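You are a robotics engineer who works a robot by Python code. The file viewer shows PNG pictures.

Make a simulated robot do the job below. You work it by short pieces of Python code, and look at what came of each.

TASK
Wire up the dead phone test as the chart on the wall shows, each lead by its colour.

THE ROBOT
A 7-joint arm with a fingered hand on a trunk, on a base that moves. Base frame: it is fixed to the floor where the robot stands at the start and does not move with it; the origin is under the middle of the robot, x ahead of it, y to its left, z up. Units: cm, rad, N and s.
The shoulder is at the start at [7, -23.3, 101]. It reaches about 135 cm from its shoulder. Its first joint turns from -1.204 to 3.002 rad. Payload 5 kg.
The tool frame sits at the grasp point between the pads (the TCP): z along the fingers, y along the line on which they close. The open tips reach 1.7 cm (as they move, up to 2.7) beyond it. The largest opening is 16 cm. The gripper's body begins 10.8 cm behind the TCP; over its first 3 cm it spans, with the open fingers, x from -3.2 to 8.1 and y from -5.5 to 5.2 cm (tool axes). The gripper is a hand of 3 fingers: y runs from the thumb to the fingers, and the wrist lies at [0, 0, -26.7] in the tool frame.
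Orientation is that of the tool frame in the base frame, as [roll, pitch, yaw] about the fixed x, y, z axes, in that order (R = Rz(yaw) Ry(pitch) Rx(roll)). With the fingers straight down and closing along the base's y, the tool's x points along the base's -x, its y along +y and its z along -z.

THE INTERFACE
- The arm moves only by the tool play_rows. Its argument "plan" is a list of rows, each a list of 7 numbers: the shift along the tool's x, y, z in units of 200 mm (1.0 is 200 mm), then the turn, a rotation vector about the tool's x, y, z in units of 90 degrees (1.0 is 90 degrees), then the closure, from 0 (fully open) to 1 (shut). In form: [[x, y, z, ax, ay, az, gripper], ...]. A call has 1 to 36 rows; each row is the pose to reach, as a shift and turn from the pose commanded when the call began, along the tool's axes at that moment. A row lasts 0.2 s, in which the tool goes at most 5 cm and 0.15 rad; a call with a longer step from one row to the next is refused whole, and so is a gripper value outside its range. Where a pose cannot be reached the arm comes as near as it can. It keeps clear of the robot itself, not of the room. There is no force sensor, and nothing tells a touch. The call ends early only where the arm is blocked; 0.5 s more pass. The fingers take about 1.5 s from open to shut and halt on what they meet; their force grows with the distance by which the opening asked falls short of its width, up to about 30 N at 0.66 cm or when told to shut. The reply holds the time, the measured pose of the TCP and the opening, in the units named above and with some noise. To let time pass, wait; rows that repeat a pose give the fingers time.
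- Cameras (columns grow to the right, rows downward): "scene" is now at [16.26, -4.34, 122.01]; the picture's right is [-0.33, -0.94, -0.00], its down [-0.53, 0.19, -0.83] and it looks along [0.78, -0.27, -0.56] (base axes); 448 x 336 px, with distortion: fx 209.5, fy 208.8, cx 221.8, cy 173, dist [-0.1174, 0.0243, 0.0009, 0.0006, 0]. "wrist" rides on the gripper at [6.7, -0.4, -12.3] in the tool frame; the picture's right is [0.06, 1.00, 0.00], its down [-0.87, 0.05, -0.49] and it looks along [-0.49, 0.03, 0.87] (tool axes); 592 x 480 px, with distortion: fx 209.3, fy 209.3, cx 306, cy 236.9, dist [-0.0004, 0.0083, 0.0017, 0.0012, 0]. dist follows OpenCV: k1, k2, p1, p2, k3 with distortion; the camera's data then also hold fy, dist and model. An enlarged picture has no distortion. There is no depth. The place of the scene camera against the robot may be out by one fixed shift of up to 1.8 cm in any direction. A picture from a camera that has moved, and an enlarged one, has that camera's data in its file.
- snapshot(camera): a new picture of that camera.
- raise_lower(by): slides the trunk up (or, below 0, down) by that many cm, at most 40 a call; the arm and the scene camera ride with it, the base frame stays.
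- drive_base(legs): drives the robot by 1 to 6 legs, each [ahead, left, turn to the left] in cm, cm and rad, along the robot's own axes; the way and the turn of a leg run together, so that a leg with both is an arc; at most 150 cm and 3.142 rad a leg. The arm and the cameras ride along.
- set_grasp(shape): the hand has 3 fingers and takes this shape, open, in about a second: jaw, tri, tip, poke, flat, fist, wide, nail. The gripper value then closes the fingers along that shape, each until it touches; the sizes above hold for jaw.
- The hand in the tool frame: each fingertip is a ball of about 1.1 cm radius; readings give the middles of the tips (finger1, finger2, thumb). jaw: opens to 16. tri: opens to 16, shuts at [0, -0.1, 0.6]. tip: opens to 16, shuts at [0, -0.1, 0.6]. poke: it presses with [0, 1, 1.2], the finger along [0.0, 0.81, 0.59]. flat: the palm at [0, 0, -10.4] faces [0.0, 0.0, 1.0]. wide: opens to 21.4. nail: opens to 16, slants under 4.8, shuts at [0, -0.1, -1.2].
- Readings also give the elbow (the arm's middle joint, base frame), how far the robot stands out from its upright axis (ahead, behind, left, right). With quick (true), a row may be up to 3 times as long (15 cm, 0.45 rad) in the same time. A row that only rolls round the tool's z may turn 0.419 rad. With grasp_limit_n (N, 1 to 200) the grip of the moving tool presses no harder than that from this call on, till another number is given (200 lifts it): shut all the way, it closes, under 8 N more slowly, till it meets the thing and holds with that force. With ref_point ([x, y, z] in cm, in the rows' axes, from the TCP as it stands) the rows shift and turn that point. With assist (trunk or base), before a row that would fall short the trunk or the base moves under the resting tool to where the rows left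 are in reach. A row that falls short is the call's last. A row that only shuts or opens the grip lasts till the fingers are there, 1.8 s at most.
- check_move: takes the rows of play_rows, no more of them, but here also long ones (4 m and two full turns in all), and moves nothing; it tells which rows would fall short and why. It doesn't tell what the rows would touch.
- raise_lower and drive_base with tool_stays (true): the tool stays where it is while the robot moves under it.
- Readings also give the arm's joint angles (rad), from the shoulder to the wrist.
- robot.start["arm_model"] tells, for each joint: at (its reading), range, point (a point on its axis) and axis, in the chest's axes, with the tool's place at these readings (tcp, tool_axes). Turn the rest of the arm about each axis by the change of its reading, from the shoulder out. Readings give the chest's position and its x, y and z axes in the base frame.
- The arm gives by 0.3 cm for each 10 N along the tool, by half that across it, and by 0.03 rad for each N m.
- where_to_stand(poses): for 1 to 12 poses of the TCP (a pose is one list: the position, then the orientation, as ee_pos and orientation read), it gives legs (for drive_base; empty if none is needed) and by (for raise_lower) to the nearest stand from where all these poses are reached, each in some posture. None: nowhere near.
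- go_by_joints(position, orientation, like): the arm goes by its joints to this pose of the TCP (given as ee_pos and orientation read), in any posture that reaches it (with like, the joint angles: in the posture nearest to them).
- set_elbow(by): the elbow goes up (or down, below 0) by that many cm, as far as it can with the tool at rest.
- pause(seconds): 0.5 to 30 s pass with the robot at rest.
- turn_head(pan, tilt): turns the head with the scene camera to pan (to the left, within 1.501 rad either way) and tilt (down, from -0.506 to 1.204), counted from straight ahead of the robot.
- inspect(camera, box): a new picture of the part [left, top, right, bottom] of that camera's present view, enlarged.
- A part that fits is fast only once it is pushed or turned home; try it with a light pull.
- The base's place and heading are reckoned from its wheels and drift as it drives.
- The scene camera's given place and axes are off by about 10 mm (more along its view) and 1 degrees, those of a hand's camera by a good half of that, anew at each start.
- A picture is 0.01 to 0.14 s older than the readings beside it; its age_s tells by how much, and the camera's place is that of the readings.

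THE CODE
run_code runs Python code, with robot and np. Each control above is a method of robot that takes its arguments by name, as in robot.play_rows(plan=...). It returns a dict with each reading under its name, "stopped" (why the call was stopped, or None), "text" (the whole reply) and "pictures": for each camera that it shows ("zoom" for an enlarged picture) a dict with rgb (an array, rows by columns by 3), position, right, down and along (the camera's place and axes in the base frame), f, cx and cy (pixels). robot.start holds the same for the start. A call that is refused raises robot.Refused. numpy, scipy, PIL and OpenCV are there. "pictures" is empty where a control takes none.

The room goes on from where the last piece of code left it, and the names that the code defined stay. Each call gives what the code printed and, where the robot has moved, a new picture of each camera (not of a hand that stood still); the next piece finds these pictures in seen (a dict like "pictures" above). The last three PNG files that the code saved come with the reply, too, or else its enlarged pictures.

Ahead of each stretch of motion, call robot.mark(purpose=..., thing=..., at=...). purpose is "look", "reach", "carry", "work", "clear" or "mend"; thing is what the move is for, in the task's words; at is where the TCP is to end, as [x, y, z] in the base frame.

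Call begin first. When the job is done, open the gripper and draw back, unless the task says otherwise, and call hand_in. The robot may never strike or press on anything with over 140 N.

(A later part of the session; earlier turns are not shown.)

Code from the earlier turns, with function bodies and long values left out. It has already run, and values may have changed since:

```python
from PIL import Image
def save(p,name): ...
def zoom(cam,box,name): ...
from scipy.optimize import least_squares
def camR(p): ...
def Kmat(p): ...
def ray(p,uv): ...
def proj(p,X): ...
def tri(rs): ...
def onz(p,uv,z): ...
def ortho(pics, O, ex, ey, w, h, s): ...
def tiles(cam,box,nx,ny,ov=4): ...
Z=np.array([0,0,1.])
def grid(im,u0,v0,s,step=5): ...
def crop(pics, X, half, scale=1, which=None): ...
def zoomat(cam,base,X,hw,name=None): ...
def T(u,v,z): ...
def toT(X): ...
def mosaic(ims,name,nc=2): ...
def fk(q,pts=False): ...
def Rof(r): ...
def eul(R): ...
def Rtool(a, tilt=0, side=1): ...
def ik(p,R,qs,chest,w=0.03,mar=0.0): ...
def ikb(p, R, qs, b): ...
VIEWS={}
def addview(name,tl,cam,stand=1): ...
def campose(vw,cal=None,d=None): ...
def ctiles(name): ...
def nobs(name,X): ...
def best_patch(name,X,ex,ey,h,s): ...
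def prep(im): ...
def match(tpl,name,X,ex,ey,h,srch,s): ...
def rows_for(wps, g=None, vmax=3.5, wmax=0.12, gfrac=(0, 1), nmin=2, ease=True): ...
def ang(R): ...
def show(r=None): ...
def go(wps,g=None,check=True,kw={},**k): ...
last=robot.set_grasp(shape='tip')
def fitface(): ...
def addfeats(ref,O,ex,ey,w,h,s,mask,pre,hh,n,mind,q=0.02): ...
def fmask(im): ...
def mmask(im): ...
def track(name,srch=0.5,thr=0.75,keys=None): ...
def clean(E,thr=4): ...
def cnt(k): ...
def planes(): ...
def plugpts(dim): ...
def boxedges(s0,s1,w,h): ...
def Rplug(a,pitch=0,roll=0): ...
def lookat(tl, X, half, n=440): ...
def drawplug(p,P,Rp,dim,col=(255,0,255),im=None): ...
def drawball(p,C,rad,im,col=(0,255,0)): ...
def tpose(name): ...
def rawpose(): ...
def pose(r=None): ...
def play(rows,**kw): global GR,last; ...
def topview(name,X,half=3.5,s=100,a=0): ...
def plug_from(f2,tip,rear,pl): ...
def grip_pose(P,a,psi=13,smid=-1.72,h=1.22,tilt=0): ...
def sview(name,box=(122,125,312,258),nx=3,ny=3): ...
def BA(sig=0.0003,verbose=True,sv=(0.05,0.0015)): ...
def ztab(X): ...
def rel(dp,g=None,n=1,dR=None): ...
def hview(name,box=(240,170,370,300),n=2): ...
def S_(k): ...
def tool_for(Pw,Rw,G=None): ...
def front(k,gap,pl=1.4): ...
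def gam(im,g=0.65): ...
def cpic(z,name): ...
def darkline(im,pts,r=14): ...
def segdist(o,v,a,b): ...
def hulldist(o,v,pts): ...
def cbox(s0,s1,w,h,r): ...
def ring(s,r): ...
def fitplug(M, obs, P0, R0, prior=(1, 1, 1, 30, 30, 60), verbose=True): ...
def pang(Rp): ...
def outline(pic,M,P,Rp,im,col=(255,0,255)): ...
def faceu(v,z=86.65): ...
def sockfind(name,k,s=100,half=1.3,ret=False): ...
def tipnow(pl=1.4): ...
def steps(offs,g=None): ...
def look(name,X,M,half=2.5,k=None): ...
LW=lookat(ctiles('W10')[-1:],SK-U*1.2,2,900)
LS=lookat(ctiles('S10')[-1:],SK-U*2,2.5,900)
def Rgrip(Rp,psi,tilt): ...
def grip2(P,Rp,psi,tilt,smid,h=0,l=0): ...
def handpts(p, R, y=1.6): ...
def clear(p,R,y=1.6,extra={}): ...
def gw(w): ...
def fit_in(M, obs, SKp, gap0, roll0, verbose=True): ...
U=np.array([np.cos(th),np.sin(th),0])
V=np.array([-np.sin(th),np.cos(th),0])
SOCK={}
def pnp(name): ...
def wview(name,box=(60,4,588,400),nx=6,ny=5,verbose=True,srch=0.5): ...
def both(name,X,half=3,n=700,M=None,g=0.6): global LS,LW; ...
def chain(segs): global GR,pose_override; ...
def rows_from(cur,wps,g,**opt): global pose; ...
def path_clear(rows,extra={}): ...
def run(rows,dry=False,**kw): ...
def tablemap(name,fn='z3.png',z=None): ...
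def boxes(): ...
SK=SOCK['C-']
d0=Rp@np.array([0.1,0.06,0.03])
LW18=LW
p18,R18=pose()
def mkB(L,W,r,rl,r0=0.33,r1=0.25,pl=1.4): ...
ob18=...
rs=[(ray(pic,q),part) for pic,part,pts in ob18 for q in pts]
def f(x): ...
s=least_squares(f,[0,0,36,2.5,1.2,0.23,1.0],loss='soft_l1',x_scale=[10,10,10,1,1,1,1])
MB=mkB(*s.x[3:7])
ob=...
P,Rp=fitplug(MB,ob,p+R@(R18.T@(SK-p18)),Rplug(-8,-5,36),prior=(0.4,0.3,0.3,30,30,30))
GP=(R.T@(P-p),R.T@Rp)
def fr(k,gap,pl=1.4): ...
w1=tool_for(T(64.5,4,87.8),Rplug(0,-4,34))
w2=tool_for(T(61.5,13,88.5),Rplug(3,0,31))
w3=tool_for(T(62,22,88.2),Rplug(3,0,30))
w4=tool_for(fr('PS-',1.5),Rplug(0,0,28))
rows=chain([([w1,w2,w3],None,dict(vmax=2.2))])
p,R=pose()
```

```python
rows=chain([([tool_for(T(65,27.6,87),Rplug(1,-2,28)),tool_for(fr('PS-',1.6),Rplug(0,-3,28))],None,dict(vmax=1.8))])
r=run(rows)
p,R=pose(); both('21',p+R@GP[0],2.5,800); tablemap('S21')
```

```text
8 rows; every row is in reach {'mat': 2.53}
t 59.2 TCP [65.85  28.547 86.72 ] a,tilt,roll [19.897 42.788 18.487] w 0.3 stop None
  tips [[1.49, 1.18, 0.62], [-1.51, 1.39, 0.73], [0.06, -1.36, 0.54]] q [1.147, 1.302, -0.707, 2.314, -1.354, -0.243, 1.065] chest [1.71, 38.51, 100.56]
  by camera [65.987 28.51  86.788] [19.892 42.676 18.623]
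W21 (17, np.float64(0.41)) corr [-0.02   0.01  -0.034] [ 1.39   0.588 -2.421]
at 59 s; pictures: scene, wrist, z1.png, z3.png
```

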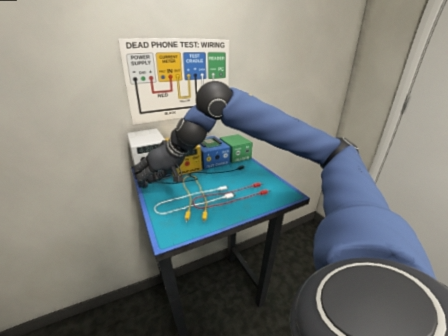

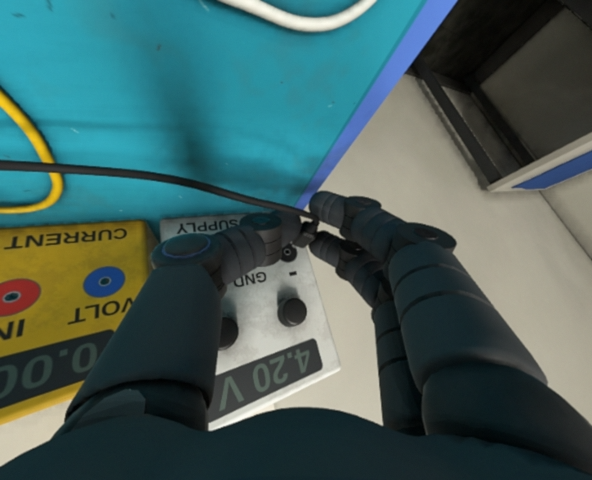

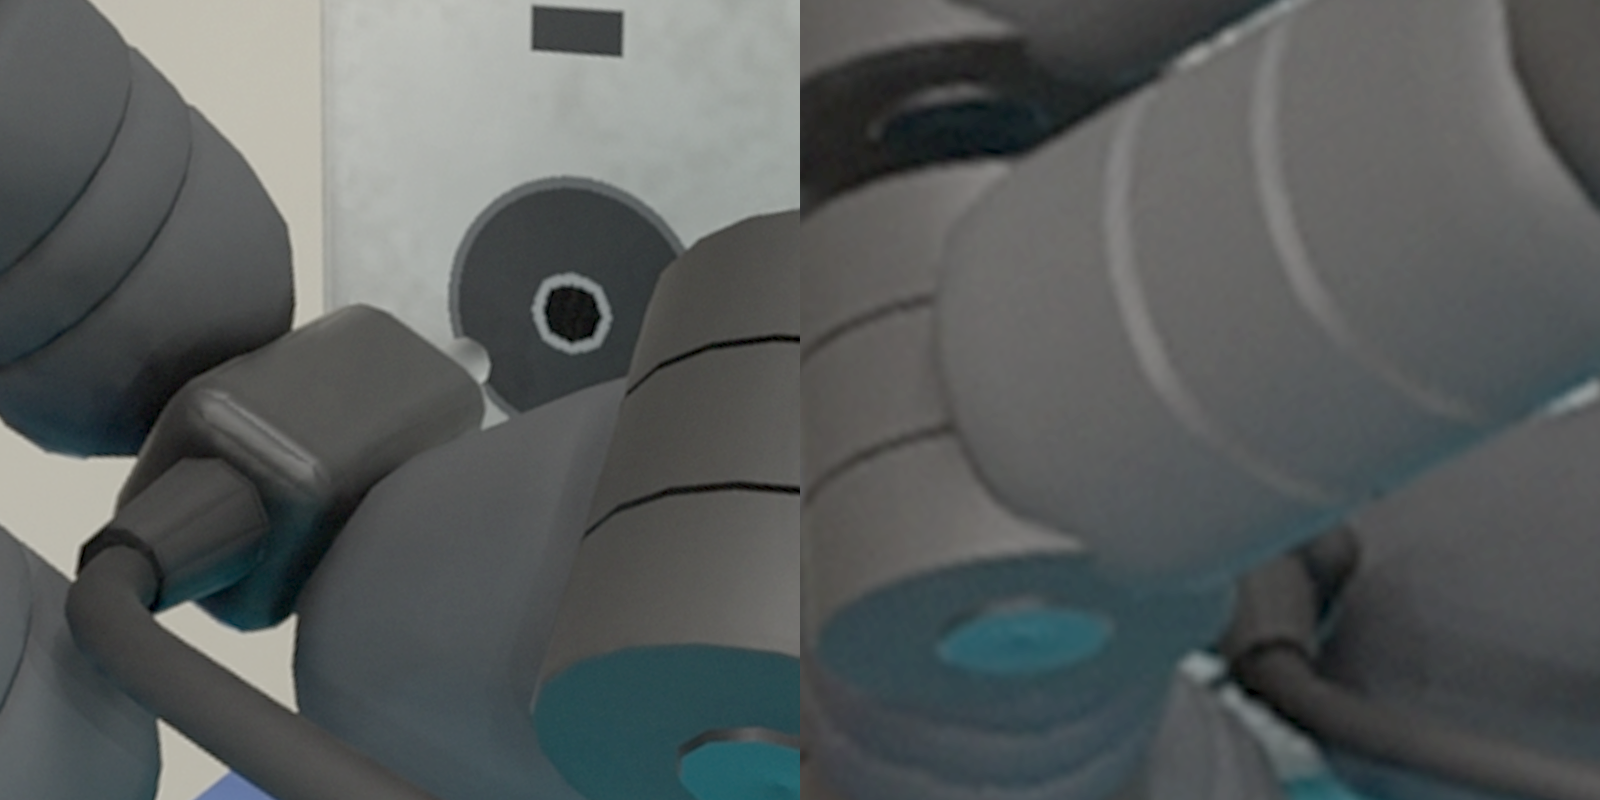

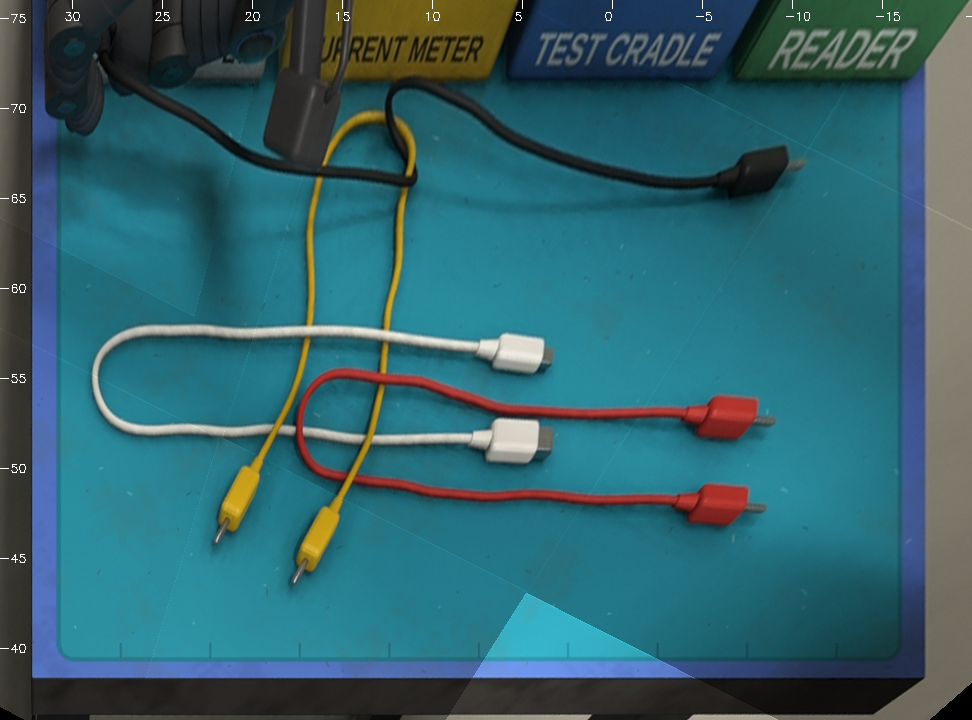

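```python
print(last['elbow'])
ob=[(LW,'body',[(200,376),(270,342),(335,308),(360,305),(385,315),(420,338),(455,363),(478,390),(484,420),(290,615),(250,631),(200,607),(120,500),(145,440),(170,403)]),(LW,'rel',[(82,546),(110,517),(155,612),(185,602)]),(LW,'pin',[(455,342),(475,341),(490,360),(488,378)]),
    (LS,'rel',[(438,580),(430,640),(520,650),(525,610)])]
P,Rp=fitplug(MB,ob,p+R@GP[0],R@GP[1],prior=(0.3,0.3,0.3,30,30,30))
mosaic([outline(l,MB,P,Rp,gam(l['rgb'],0.55)) for l in (LW,LS)],'z1.png')
print([Rp.T@(p+R@np.array(t)-P) for t in last['fingertips']])
GP=(R.T@(P-p),R.T@Rp); o_=sockfind('W21','PS-'); print(toT(o_[0]),o_[1:],toT(SOCK['PS-']))
```

```text
[25.53, -37.59, 96.03]
res [-0.01 -0.01  0.   -0.01 -0.01 -0.01 -0.02 -0.04 -0.02 -0.05 -0.03 -0.01 -0.02  0.01 -0.02 -0.01  0.01 -0.02  0.01  0.01  0.03  0.02  0.01 -0.11 -0.01 -0.05
  0.01]
front [68.2   28.849 86.787] tip [69.596 28.927 86.728] a,pitch,roll [ 3.169 -2.406 27.379] sig [0.039 0.01  0.014] [0.235 0.392 2.215]
[array([-3.322,  0.448, -1.509]), array([-1.053,  1.599,  0.097]), array([-1.564, -1.512, -0.256])]
[71.488 28.992 86.603] (np.float64(0.6805555555555556), np.float64(101.31778382580644)) [71.488 28.979 86.615]
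at 59 s; pictures: z1.png
```

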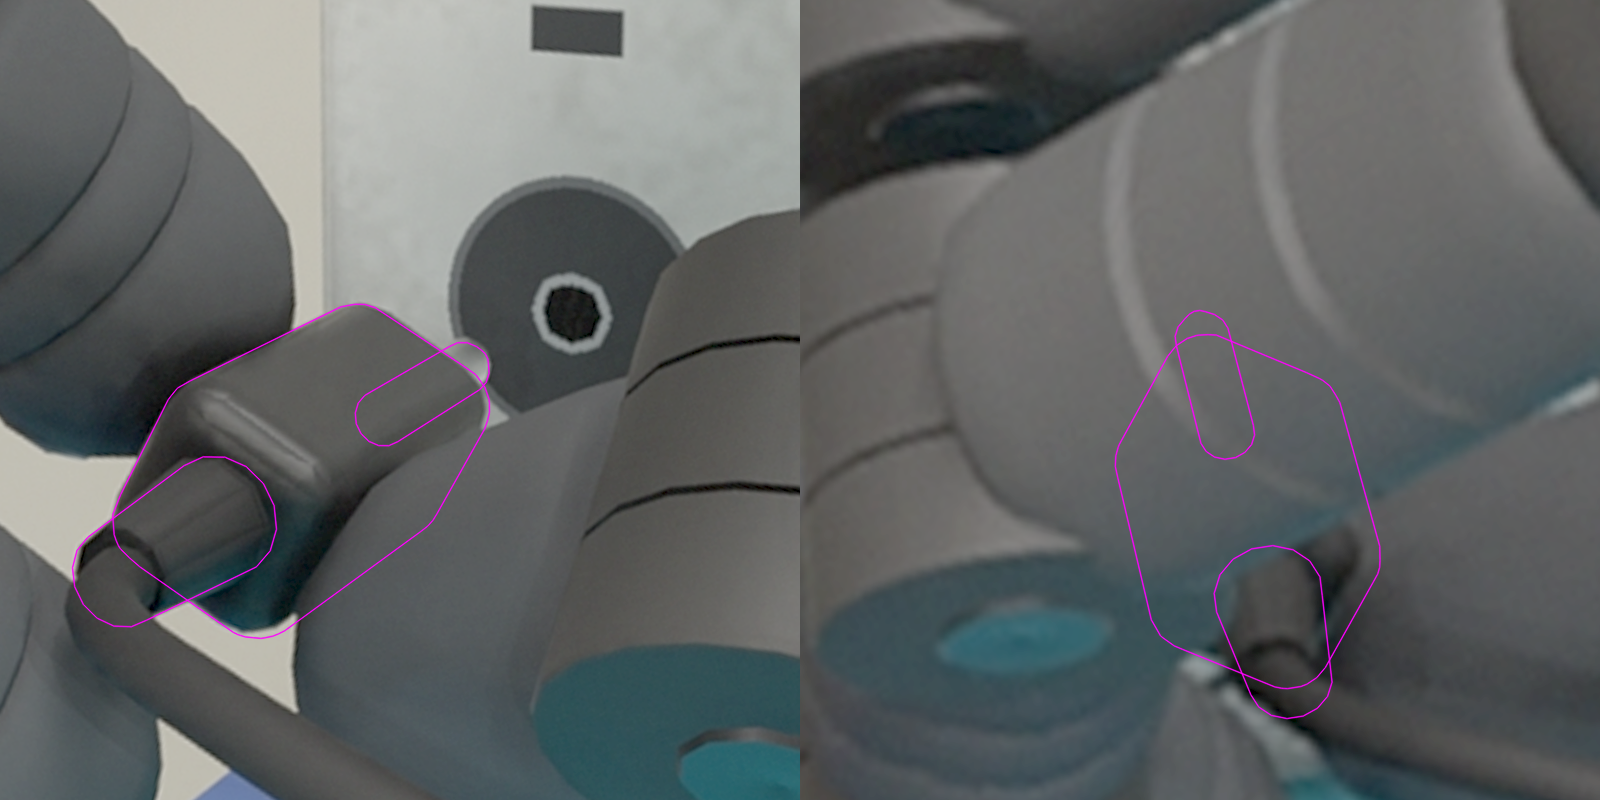

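```python
MB['tail']=(np.vstack([ring(-3.55,0.001),ring(-3.551,0.001)]),0.0)
ob=ob[:3]
P1,Rp1=fitplug(MB,ob,P+U*0.3,Rp,prior=(0.5,0.5,0.5,30,30,30))
print('tail in scene',proj(LS,P1-Rp1[:,0]*3.55),'in wrist',proj(LW,P1-Rp1[:,0]*3.55))
X,e_=tri([ray(LW,proj(LW,P1-Rp1[:,0]*3.55)),ray(LS,(473,670))]); print(toT(X),e_,toT(P1-Rp1[:,0]*3.55))
mosaic([outline(l,MB,P1,Rp1,gam(l['rgb'],0.45)) for l in (LW,LS)],'z1.png')
print([Rp1.T@(p+R@np.array(t)-P1) for t in last['fingertips']])
```

```text
res [ 0.01  0.    0.01 -0.   -0.    0.   -0.   -0.02  0.01 -0.01 -0.01  0.   -0.01  0.02 -0.01 -0.01  0.01  0.    0.02 -0.01  0.    0.    0.01]
front [68.646 29.064 86.652] tip [70.045 29.107 86.62 ] a,pitch,roll [ 1.781 -1.309 28.324] sig [0.13  0.012 0.037] [0.306 0.595 1.893]
tail in scene [435.437 675.203] in wrist [112.61  578.905]
[64.798 28.751 86.899] [np.float64(0.030283180913485756), np.float64(0.030283180913493104)] [65.098 28.953 86.733]
[array([-3.824,  0.264, -1.217]), array([-1.525,  1.47 ,  0.305]), array([-2.006, -1.652,  0.019])]
at 59 s; pictures: z1.png
```

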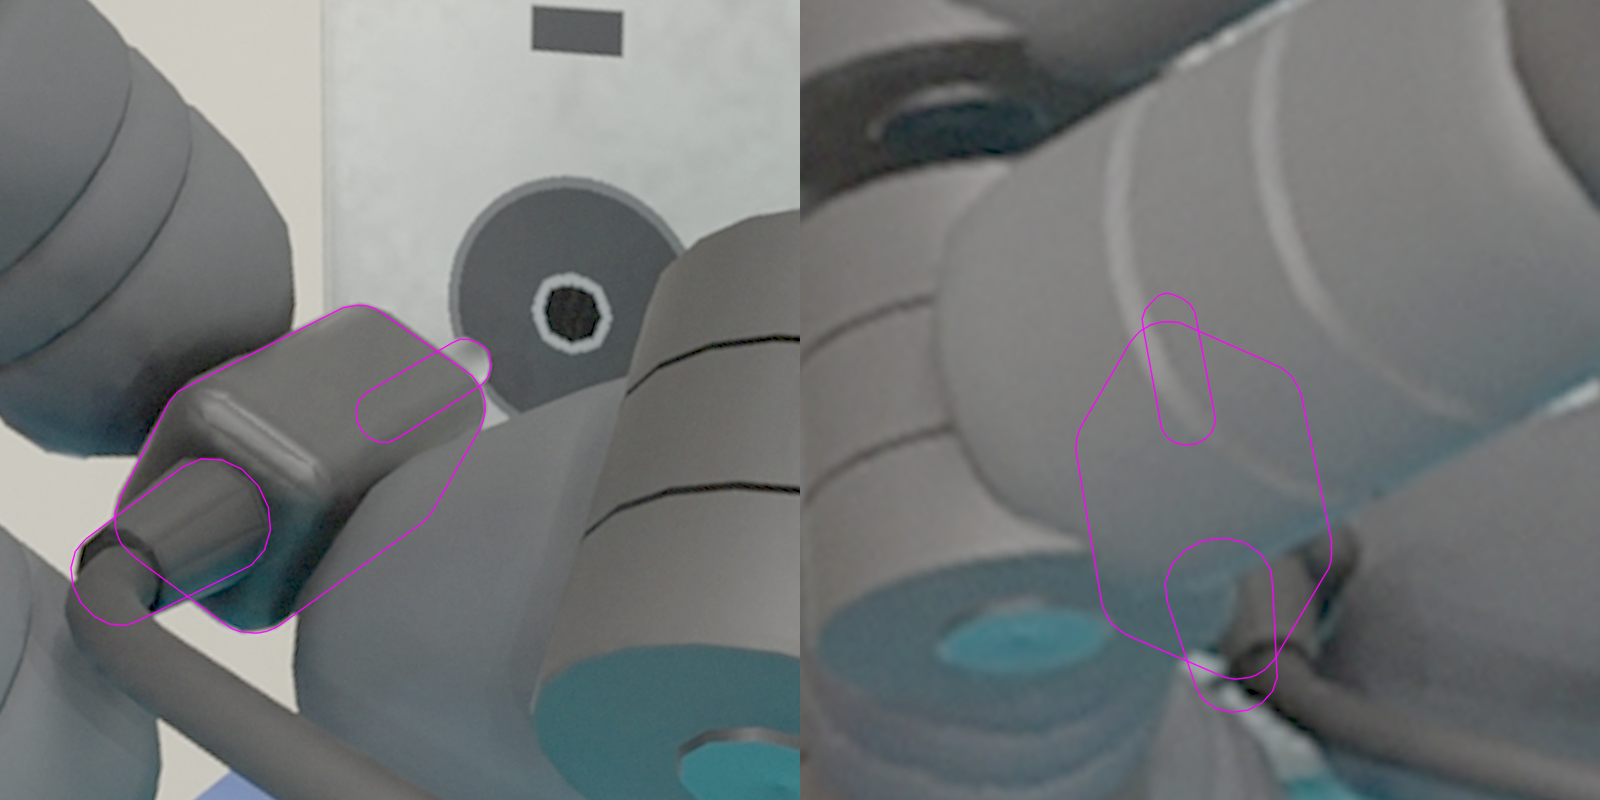

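```python
p18,R18=tpose('W18'); print([Rplug(0,0,35).T@(p18+R18@np.array(t)-SK) for t in VIEWS['W18']['tips']], VIEWS['S21']['d'],pnp('S21'))
o=LW['position']; vv=(P1-o)/np.linalg.norm(P1-o); print('ray',toT(vv))
Pm=P1-vv*0.2/(vv@U); GP=(R.T@(Pm-p),R.T@Rplug(2.2,-1.7,28))
w=tool_for(fr('PS-',0.25),Rplug(0,0,28))
r=run(chain([([w],None,dict(vmax=0.5))]))
p,R=pose(); both('22',p+R@GP[0],2.5,800,MB); print('tip',toT(tipnow()),pang(pose()[1]@GP[1]),toT(SOCK['PS-']))
```

```text
[array([-3.783,  1.001, -1.223]), array([-1.268,  1.814,  0.24 ]), array([-1.833, -1.745, -0.126])] [ 0.013  0.004  0.004  0.    -0.     0.   ] (77, np.float64(0.11))
ray [ 0.861  0.415 -0.294]
5 rows; every row is in reach {'mat': 2.43, 'PS': 1.93, 'knob0': 2.39}
t 60.7 TCP [67.349 28.488 86.56 ] a,tilt,roll [18.231 44.245 18.365] w 0.3 stop None
  tips [[1.49, 1.18, 0.62], [-1.51, 1.39, 0.73], [0.06, -1.36, 0.54]] q [1.15, 1.302, -0.754, 2.309, -1.319, -0.312, 1.072] chest [1.73, 38.75, 101.47]
  by camera [67.17  28.562 86.549] [18.142 44.197 18.419]
W22 (16, np.float64(0.57)) corr [-0.058  0.068  0.11 ] [ 0.787  0.244 -1.861]
tip [71.179 28.913 86.547] [ 0.017 -0.235 28.155] [71.488 28.979 86.615]
at 61 s; pictures: scene, wrist, z1.png
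```

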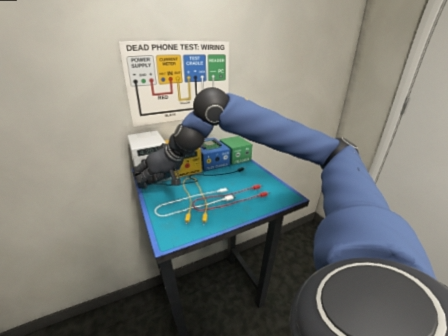

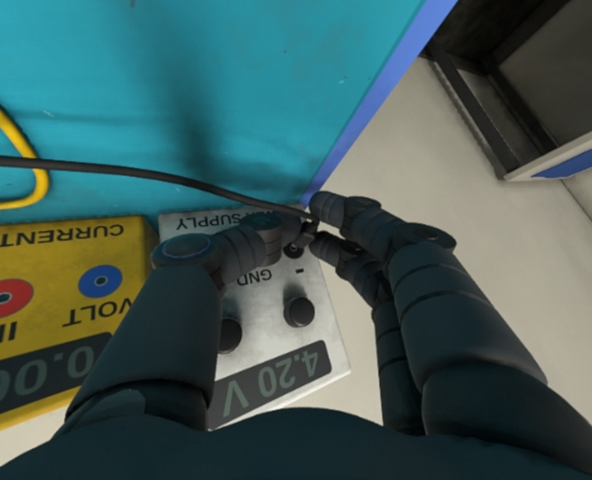

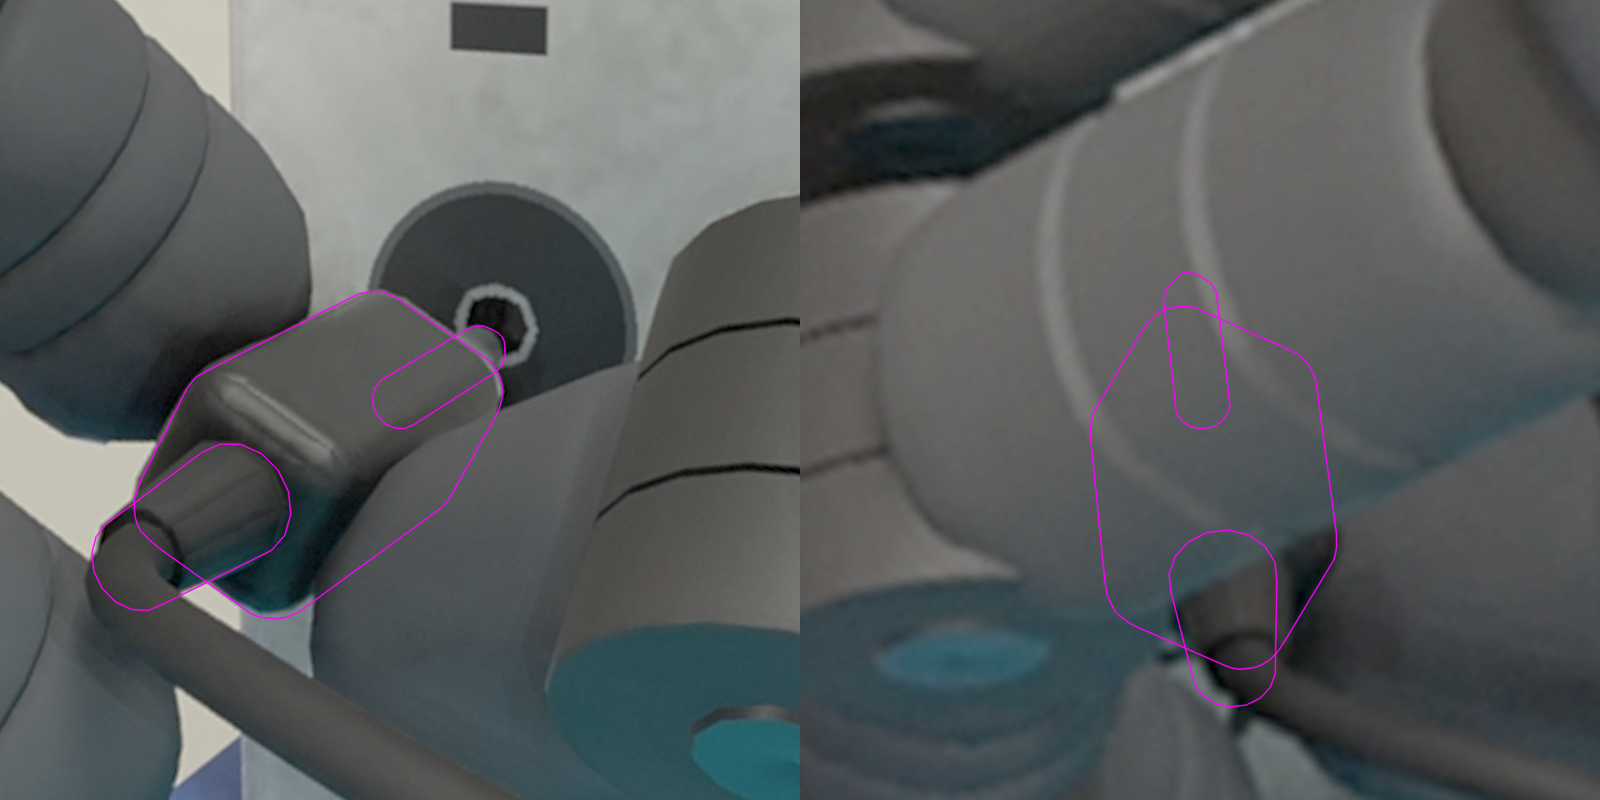

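```python
SK=SOCK['PS-']; e=SK-tipnow(); lat=e-U*(e@U)+V*0.02; D=e@U+1.4
robot.mark(purpose='work',thing='black lead plug into power supply -',at=(pose()[0]+lat+U*D).tolist())
r=run(steps([lat+U*x for x in (0.05,0.25,0.5,0.8,1.1,1.4,D,D+0.25)]))
p,R=pose(); both('23',SK-U*1.2,2.5,800,MB); print('tip',toT(tipnow()),pang(pose()[1]@GP[1]),toT(SOCK['PS-']))
```

```text
8 rows; every row is in reach {'PS': 0.03, 'knob0': 1.33, 'mat': 2.46, 'knob1': 1.52}
t 62.8 TCP [69.113 28.707 86.56 ] a,tilt,roll [18.364 44.3   18.349] w 0.23 stop None
  tips [[1.49, 1.18, 0.62], [-1.51, 1.39, 0.73], [0.06, -1.36, 0.54]] q [1.148, 1.286, -0.754, 2.265, -1.314, -0.314, 1.037] chest [1.72, 38.76, 101.47]
  by camera [69.019 28.728 86.569] [18.175 44.059 18.426]
W23 (13, np.float64(0.48)) corr [-0.072  0.088  0.055] [-0.698 -0.729 -1.957]
tip [73.006 29.027 86.608] [ 0.021 -0.29  28.124] [71.488 28.979 86.615]
at 63 s; pictures: scene, wrist, z1.png
```

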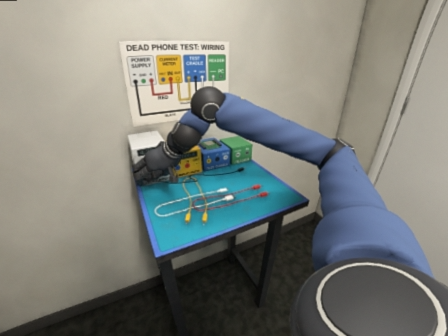

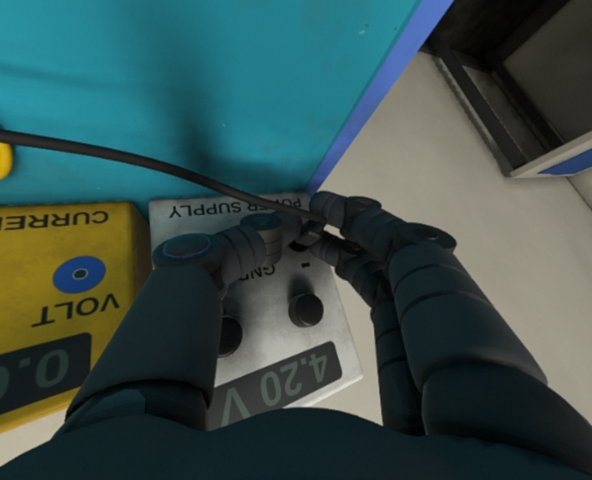

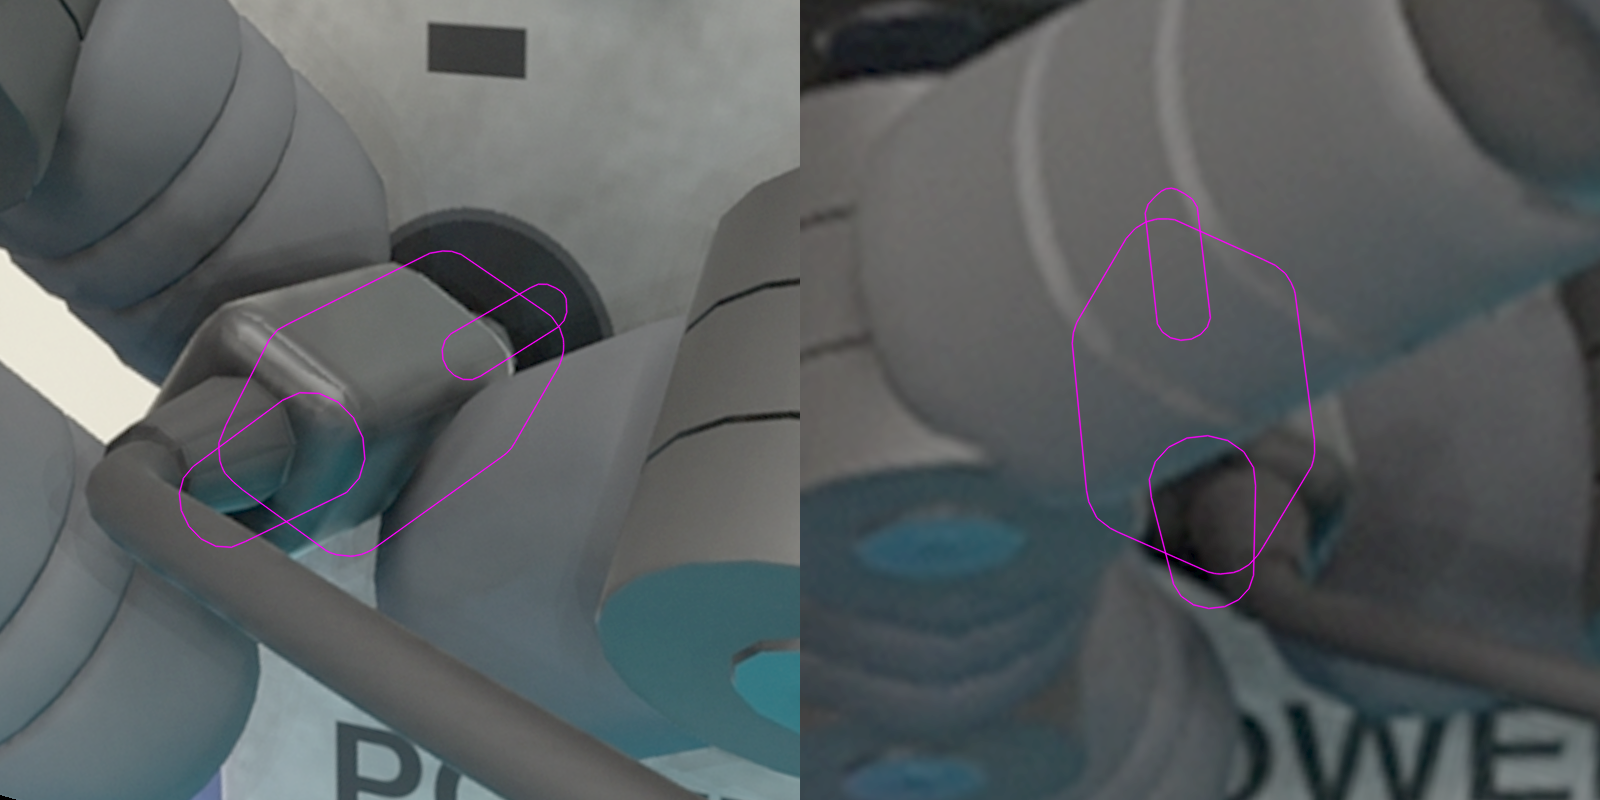

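```python
ob=[(LW,'body',[(230,302),(300,283),(380,262),(410,270),(450,297),(490,330),(512,360),(370,522),(300,553),(270,550),(150,412),(180,360),(205,322)]),(LW,'rel',[(110,443),(145,420),(200,505)])]
P,Rp=fit_in(MB,ob,SK,0.7,28)
mosaic([outline(l,MB,P,Rp,gam(l['rgb'],0.5)) for l in (LW,LS)],'z1.png')
p,R=pose(); print([Rp.T@(p+R@np.array(t)-P) for t in last['fingertips']])
gap=(SK-P)@U
def pushplan(P,Rp,SK,roll,tilt=35,psi=30,over=0.35,sb=-3.5,sh=-3.1,wopen=1.5):
    pb,Rb=grip2(P+Rp[:,0]*sb,Rplug(0,0,roll),psi,tilt,0)
    pe,_=grip2(SK,Rplug(0,0,roll),psi,tilt,sh+over)
    pm=pb+(pe-pb)*0.4; pm=pm+(pe-pm-U*((pe-pm)@U))*0.8
    return chain([(None,gw(wopen),{}),([(pb,Rb)],None,dict(vmax=0.7,wmax=0.08)),(None,1.0,{}),([(pm,Rb),(pe,Rb)],None,dict(vmax=0.25,ease=False))]),pe
rows,pe=pushplan(P,Rp,SK,28); run(rows,dry=True)
```

```text
gap,a,pitch,roll [ 1.001  2.15  -7.236 29.615] [0.002 0.006] res [-0.01  0.    0.01 -0.    0.01 -0.01  0.    0.01  0.   -0.03  0.01  0.01 -0.    0.   -0.01 -0.  ]
[array([-2.298,  0.244, -1.803]), array([-0.249,  1.53 , -0.012]), array([-0.619, -1.607, -0.3  ])]
17 rows; every row is in reach {'PS': 0.32, 'knob0': 1.74, 'knob1': 1.58, 'mat': 2.12}
at 63 s; pictures: scene, wrist, z1.png
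```

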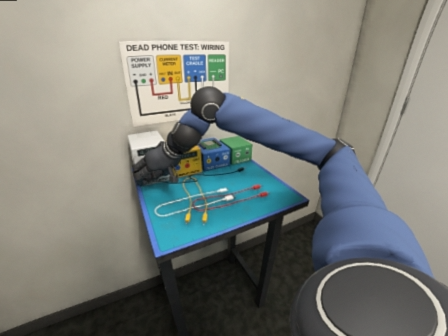

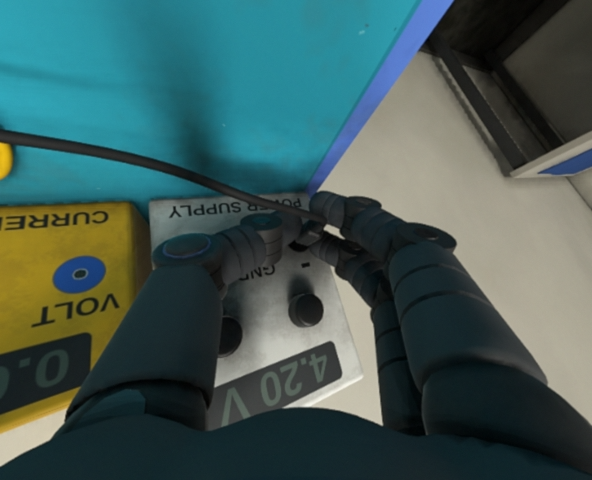

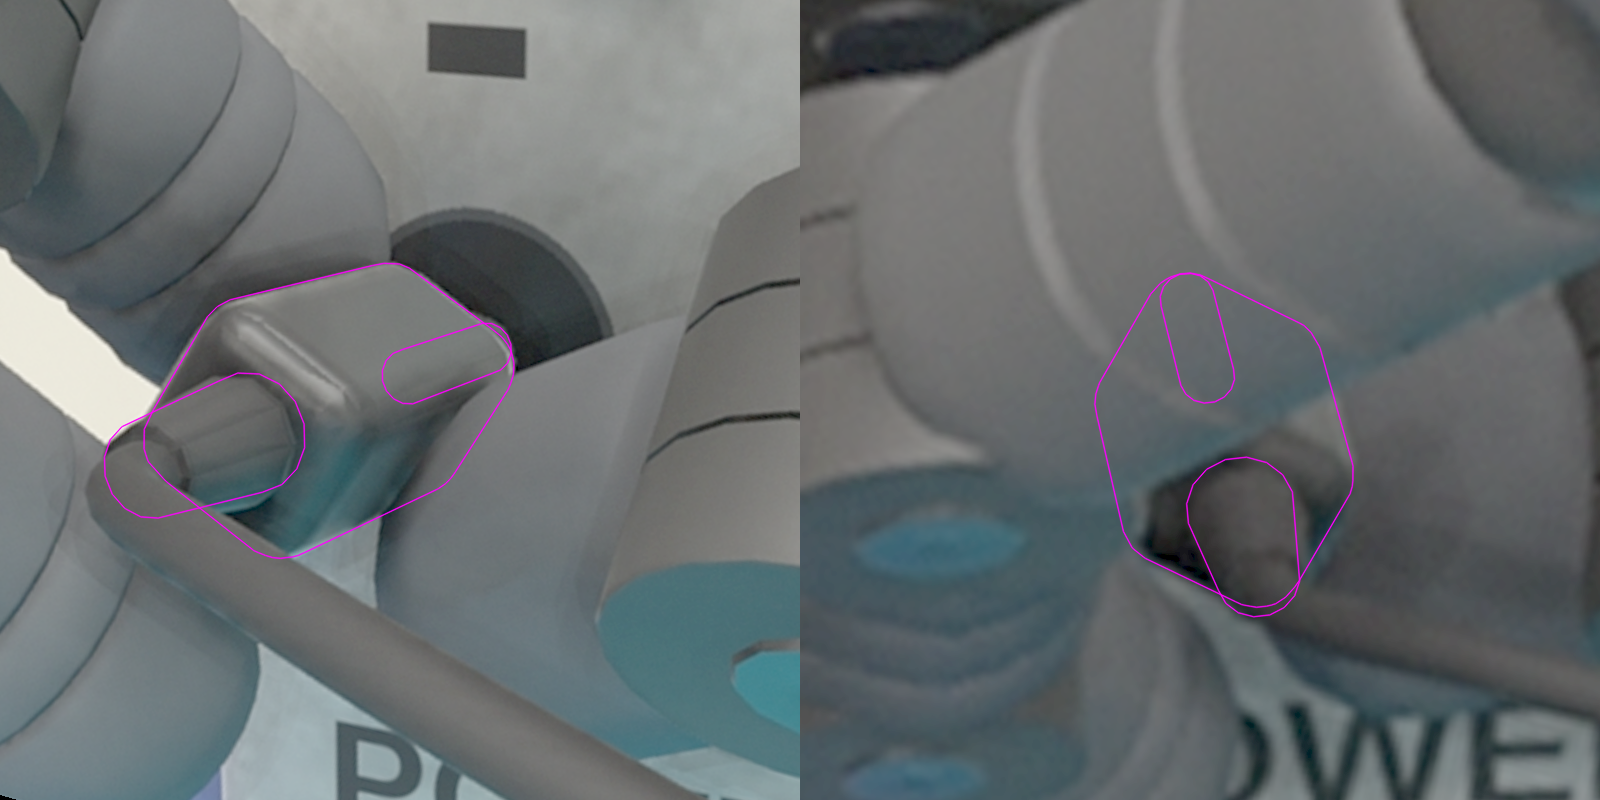

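```python
def pushplan(gap,SK,roll,tilt=35,psi=29,over=0.35,sb=-2.85,sh=-3.05,wopen=1.35,dz=0.0):
    Rp=Rplug(0,0,roll)
    pb,Rb=grip2(SK-U*gap+Z*dz,Rp,psi,tilt,sb); pe,_=grip2(SK,Rp,psi,tilt,sh+over)
    return chain([(None,gw(wopen),{}),([(pb,Rb)],None,dict(vmax=0.7,wmax=0.08)),(None,1.0,{})]),pe,Rb
rows,pe,Rb=pushplan(1.0,SK,28,dz=0.05)
robot.mark(purpose='work',thing='black lead plug, press home in power supply -',at=pe.tolist())
r=run(rows,grasp_limit_n=15)
both('24',SK-U*2,2.5,800)
p,R=pose(); print([toT(p+R@np.array(t)-SK) for t in last['fingertips']])
```

```text
8 rows; every row is in reach {'PS': 0.3, 'knob0': 1.69, 'knob1': 1.61, 'mat': 2.19}
t 66.3 TCP [66.669 28.734 86.6  ] a,tilt,roll [24.707 43.76  10.864] w 0.0 stop None
  tips [[1.5, 0.81, 0.68], [-1.47, 0.68, 0.74], [0.01, -1.78, 0.65]] q [1.203, 1.29, -0.805, 2.316, -1.356, -0.312, 0.939] chest [1.68, 38.75, 101.69]
  by camera [66.677 28.706 86.629] [24.704 43.649 10.907]
W24 (13, np.float64(0.32)) corr [-0.038 -0.031  0.07 ] [ 0.387  0.158 -1.585]
[array([-5.773,  0.447, -1.389]), array([-3.557,  0.917,  0.538]), array([-3.657, -1.594, -0.853])]
at 66 s; pictures: scene, wrist, z1.png
```

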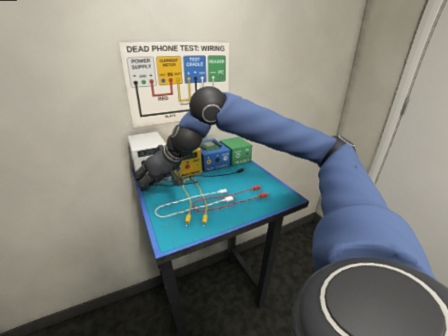

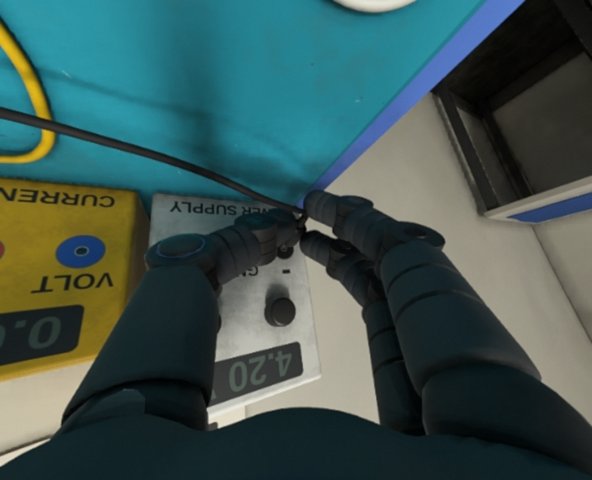

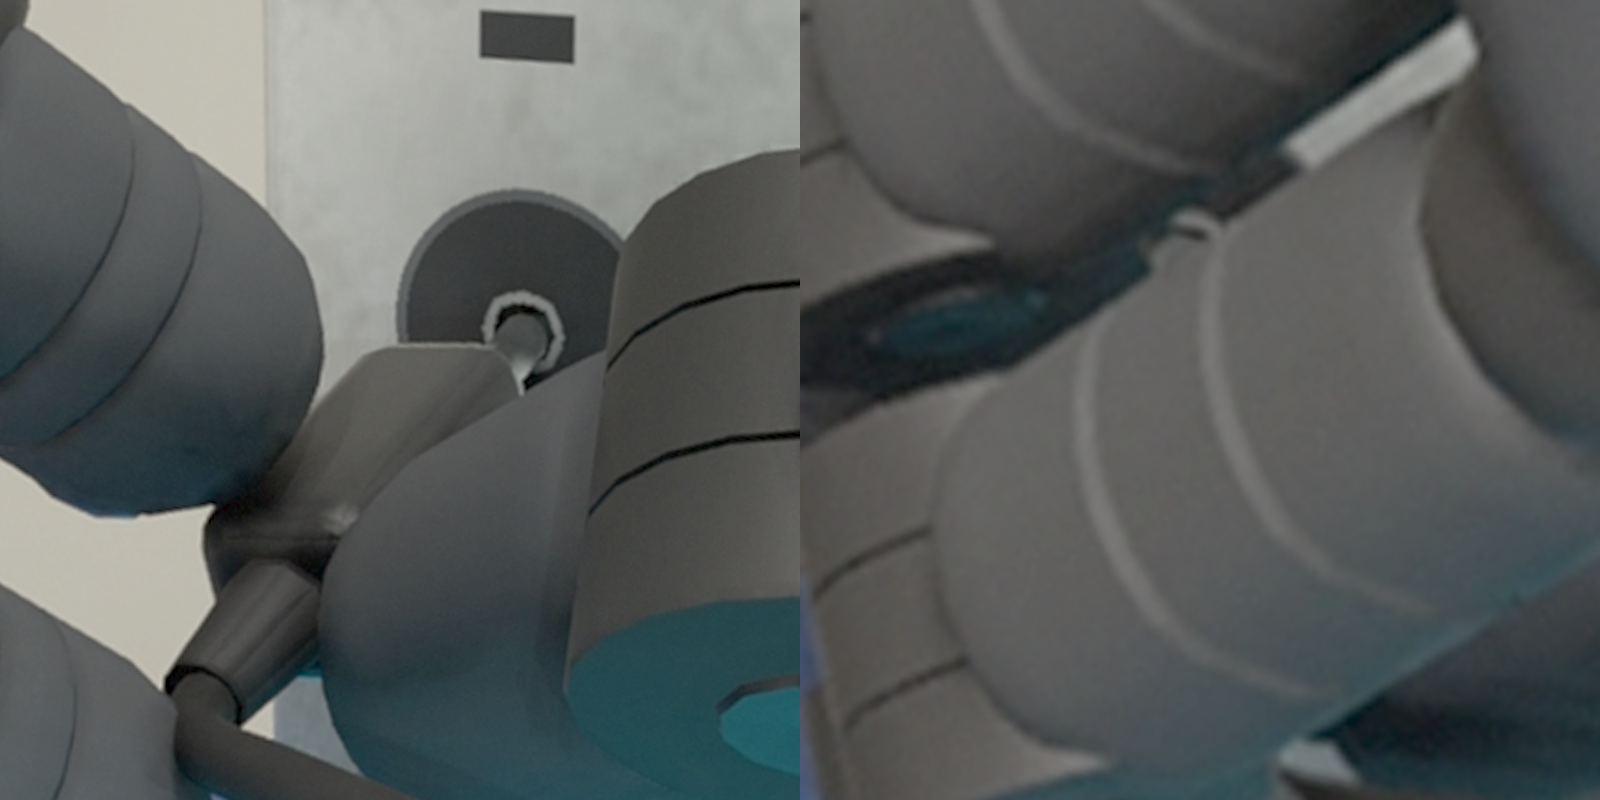

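```python
ob=[(LW,'body',[(320,403),(345,375),(372,351),(420,344),(480,345),(505,360),(522,390),(204,535),(207,570),(215,595)]),(LW,'rel',[(167,680),(190,640),(213,605),(245,722),(275,695)]),(LW,'pin',[(503,330),(540,358),(532,372)])]
def fit_in(M,obs,SKp,gap0,roll0,verbose=True,sa=12,sl=0.03):
    rs=[(ray(pic,q),part) for pic,part,pts in obs for q in pts]
    def mk(x):
        Rp=Rplug(x[1],x[2],x[3]); return SKp-Rp[:,0]*x[0]+V*x[4]+Z*x[5],Rp
    def f(x):
        P,Rp=mk(x); return np.r_[[(hulldist(o,v,M[part][0]@Rp.T+P)-M[part][1])/0.02 for (o,v),part in rs],x[1]/sa,x[2]/sa,(x[3]-roll0)/30,x[4]/sl,x[5]/sl]
    s=least_squares(f,[gap0,0,0,roll0,0,0],loss='soft_l1',f_scale=1.5,x_scale=[1,10,10,30,1,1])
    if verbose: print('gap,a,pitch,roll',s.x[:4],s.x[4:],'res',(s.fun[:-5]*0.02).round(2))
    return mk(s.x)
P,Rp=fit_in(MB,ob,SK,1.0,0)
Image.fromarray(outline(LW,MB,P,Rp,gam(LW['rgb'],0.5))).save('z1.png')
print([Rp.T@(p+R@np.array(t)-P) for t in last['fingertips']], toT(P-Rp[:,0]*2.5-SK))
```

```text
gap,a,pitch,roll [ 1.397  2.373 10.083 -8.489] [-0.036 -0.026] res [-0.04 -0.02 -0.    0.02  0.01 -0.01  0.01 -0.01  0.02  0.01 -0.01  0.    0.02 -0.    0.   -0.01 -0.01  0.  ]
[array([-4.501,  0.764, -0.225]), array([-1.965,  0.915,  1.32 ]), array([-2.409, -1.365, -0.369])] [-3.833 -0.195 -0.709]
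at 66 s; pictures: z1.png
```

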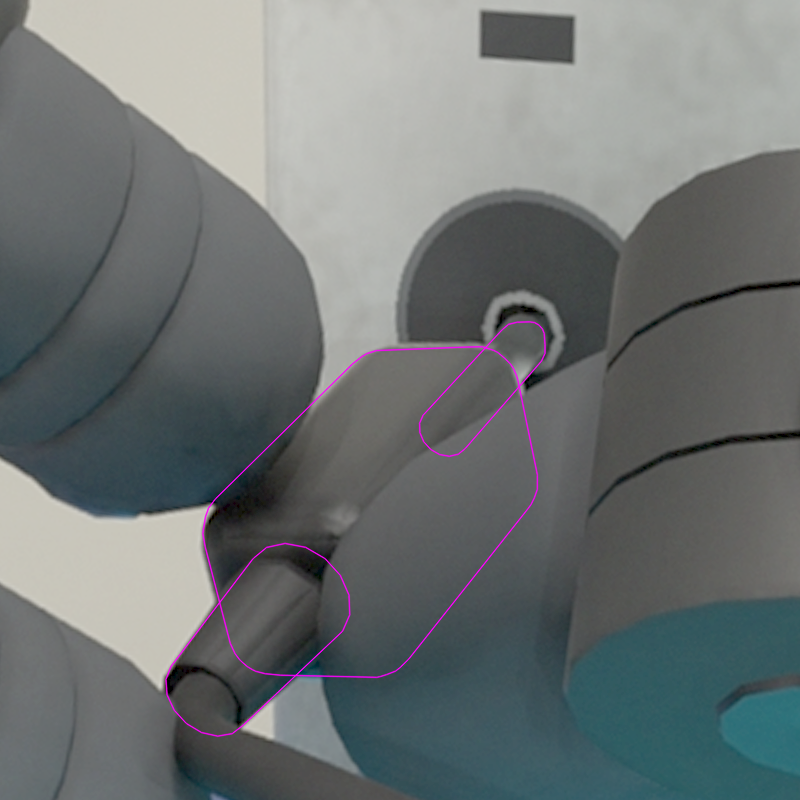

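```python
P=P+Rp[:,0]*0.1; GP=(R.T@(P-p),R.T@Rp); ro=pang(Rp)[2]
w1=tool_for(SK-U*1.25,Rplug(0,0,ro)); w2=tool_for(SK-U*0.6,Rplug(0,0,ro))
r=run(chain([([w1],None,dict(vmax=0.3,wmax=0.05,ease=False)),([w2],None,dict(vmax=0.22,ease=False))]))
both('25',SK-U*1.8,2.5,800,MB); print('tip',toT(tipnow()),pang(pose()[1]@GP[1]),toT(SK))
```

```text
7 rows; every row is in reach {'PS': 1.81, 'knob1': 1.53, 'mat': 2.46, 'knob0': 2.21}
t 68.2 TCP [67.403 28.811 87.43 ] a,tilt,roll [20.288 34.502 14.52 ] w 0.02 stop None
  tips [[1.52, 0.94, 0.68], [-1.48, 0.56, 0.6], [-0.02, -1.38, 0.4]] q [1.471, 1.257, -1.051, 2.211, -1.412, -0.138, 1.03] chest [1.68, 38.75, 101.65]
  by camera [67.402 28.751 87.497] [20.388 34.435 14.601]
W25 (15, np.float64(0.34)) corr [-0.001 -0.009  0.133] [ 0.846  0.334 -0.78 ]
tip [72.283 28.866 86.611] [ 0.164  0.008 -8.41 ] [71.488 28.979 86.615]
at 68 s; pictures: scene, wrist, z1.png
```

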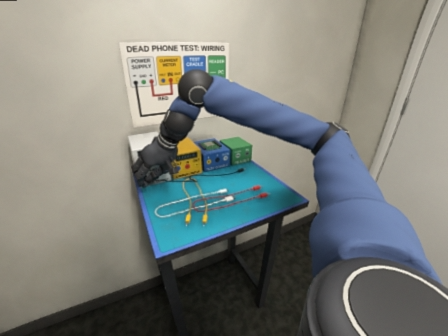

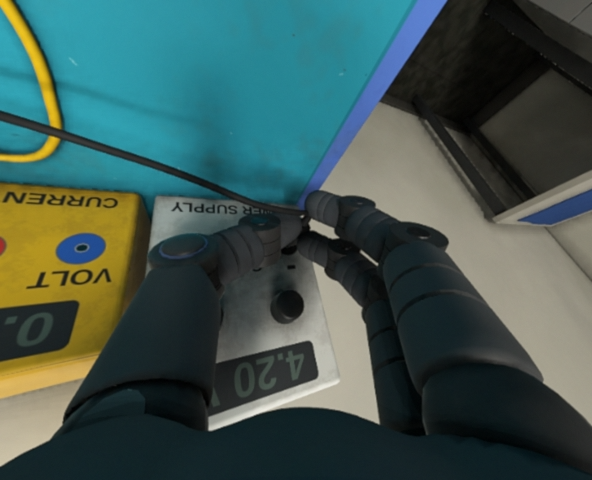

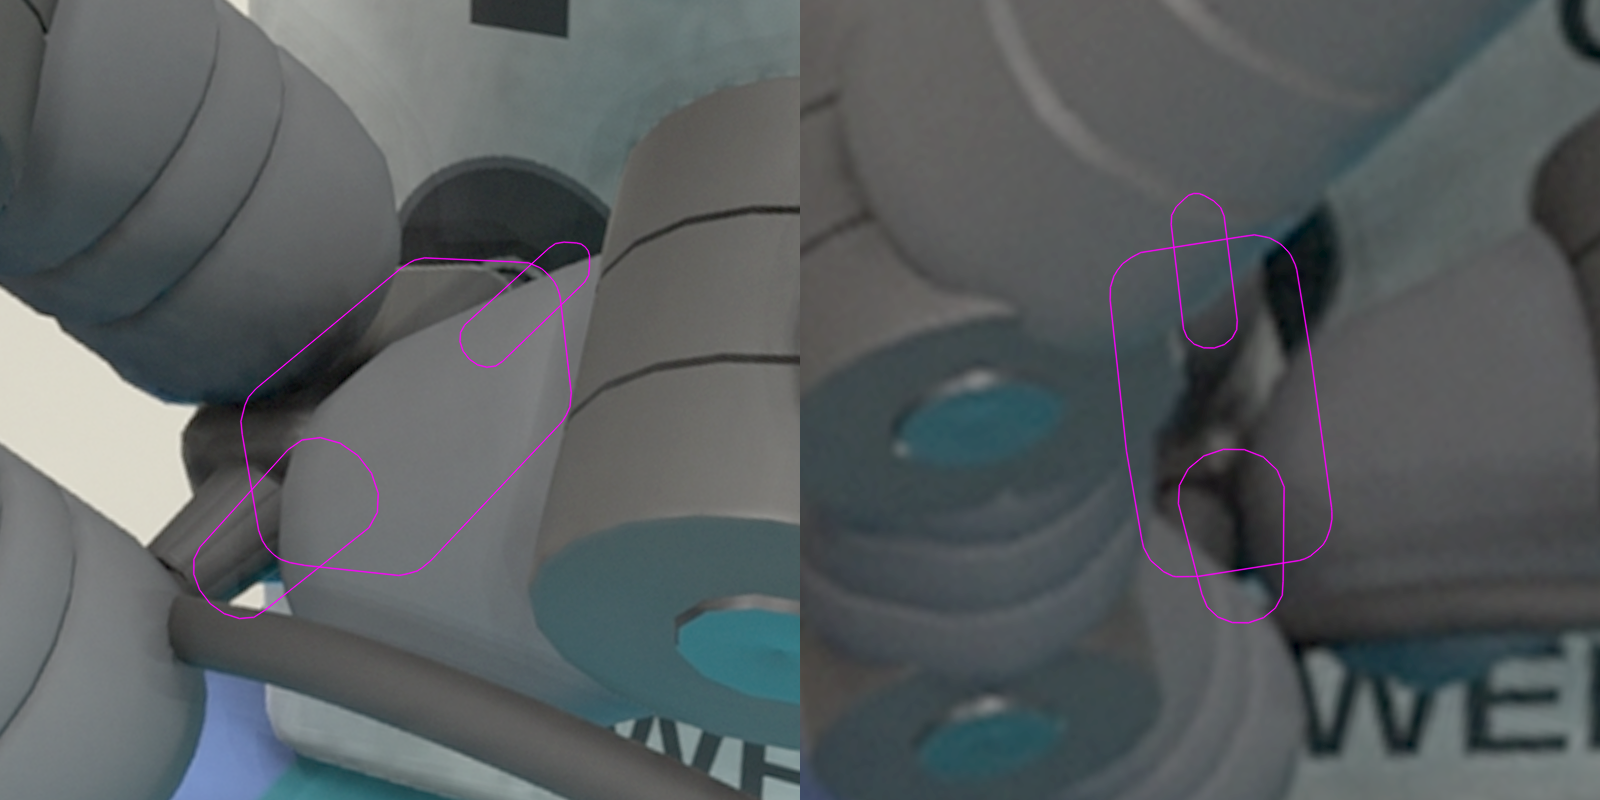

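```python
ob=[(LW,'body',[(402,267),(440,266),(480,268),(503,280),(196,408),(182,435),(186,470),(191,490),(265,578)]),(LW,'rel',[(150,548),(175,515),(215,597),(245,578)])]
P,Rp=fit_in(MB,ob,SK,0.7,-8)
mosaic([outline(l,MB,P,Rp,gam(l['rgb'],0.5)) for l in (LW,LS)],'z1.png')
p,R=pose();print([Rp.T@(p+R@np.array(t)-P) for t in last['fingertips']], toT(P-Rp[:,0]*2.5-SK))
```

```text
gap,a,pitch,roll [  0.754  -3.719   1.763 -11.636] [ 0.008 -0.007] res [-0.    0.01  0.   -0.01 -0.02 -0.01  0.01  0.01 -0.01 -0.05 -0.01 -0.04 -0.03]
[array([-4.556,  0.378, -0.072]), array([-1.939,  0.345,  1.445]), array([-2.482, -1.501, -0.048])] [-3.246  0.219 -0.107]
at 68 s; pictures: z1.png
```

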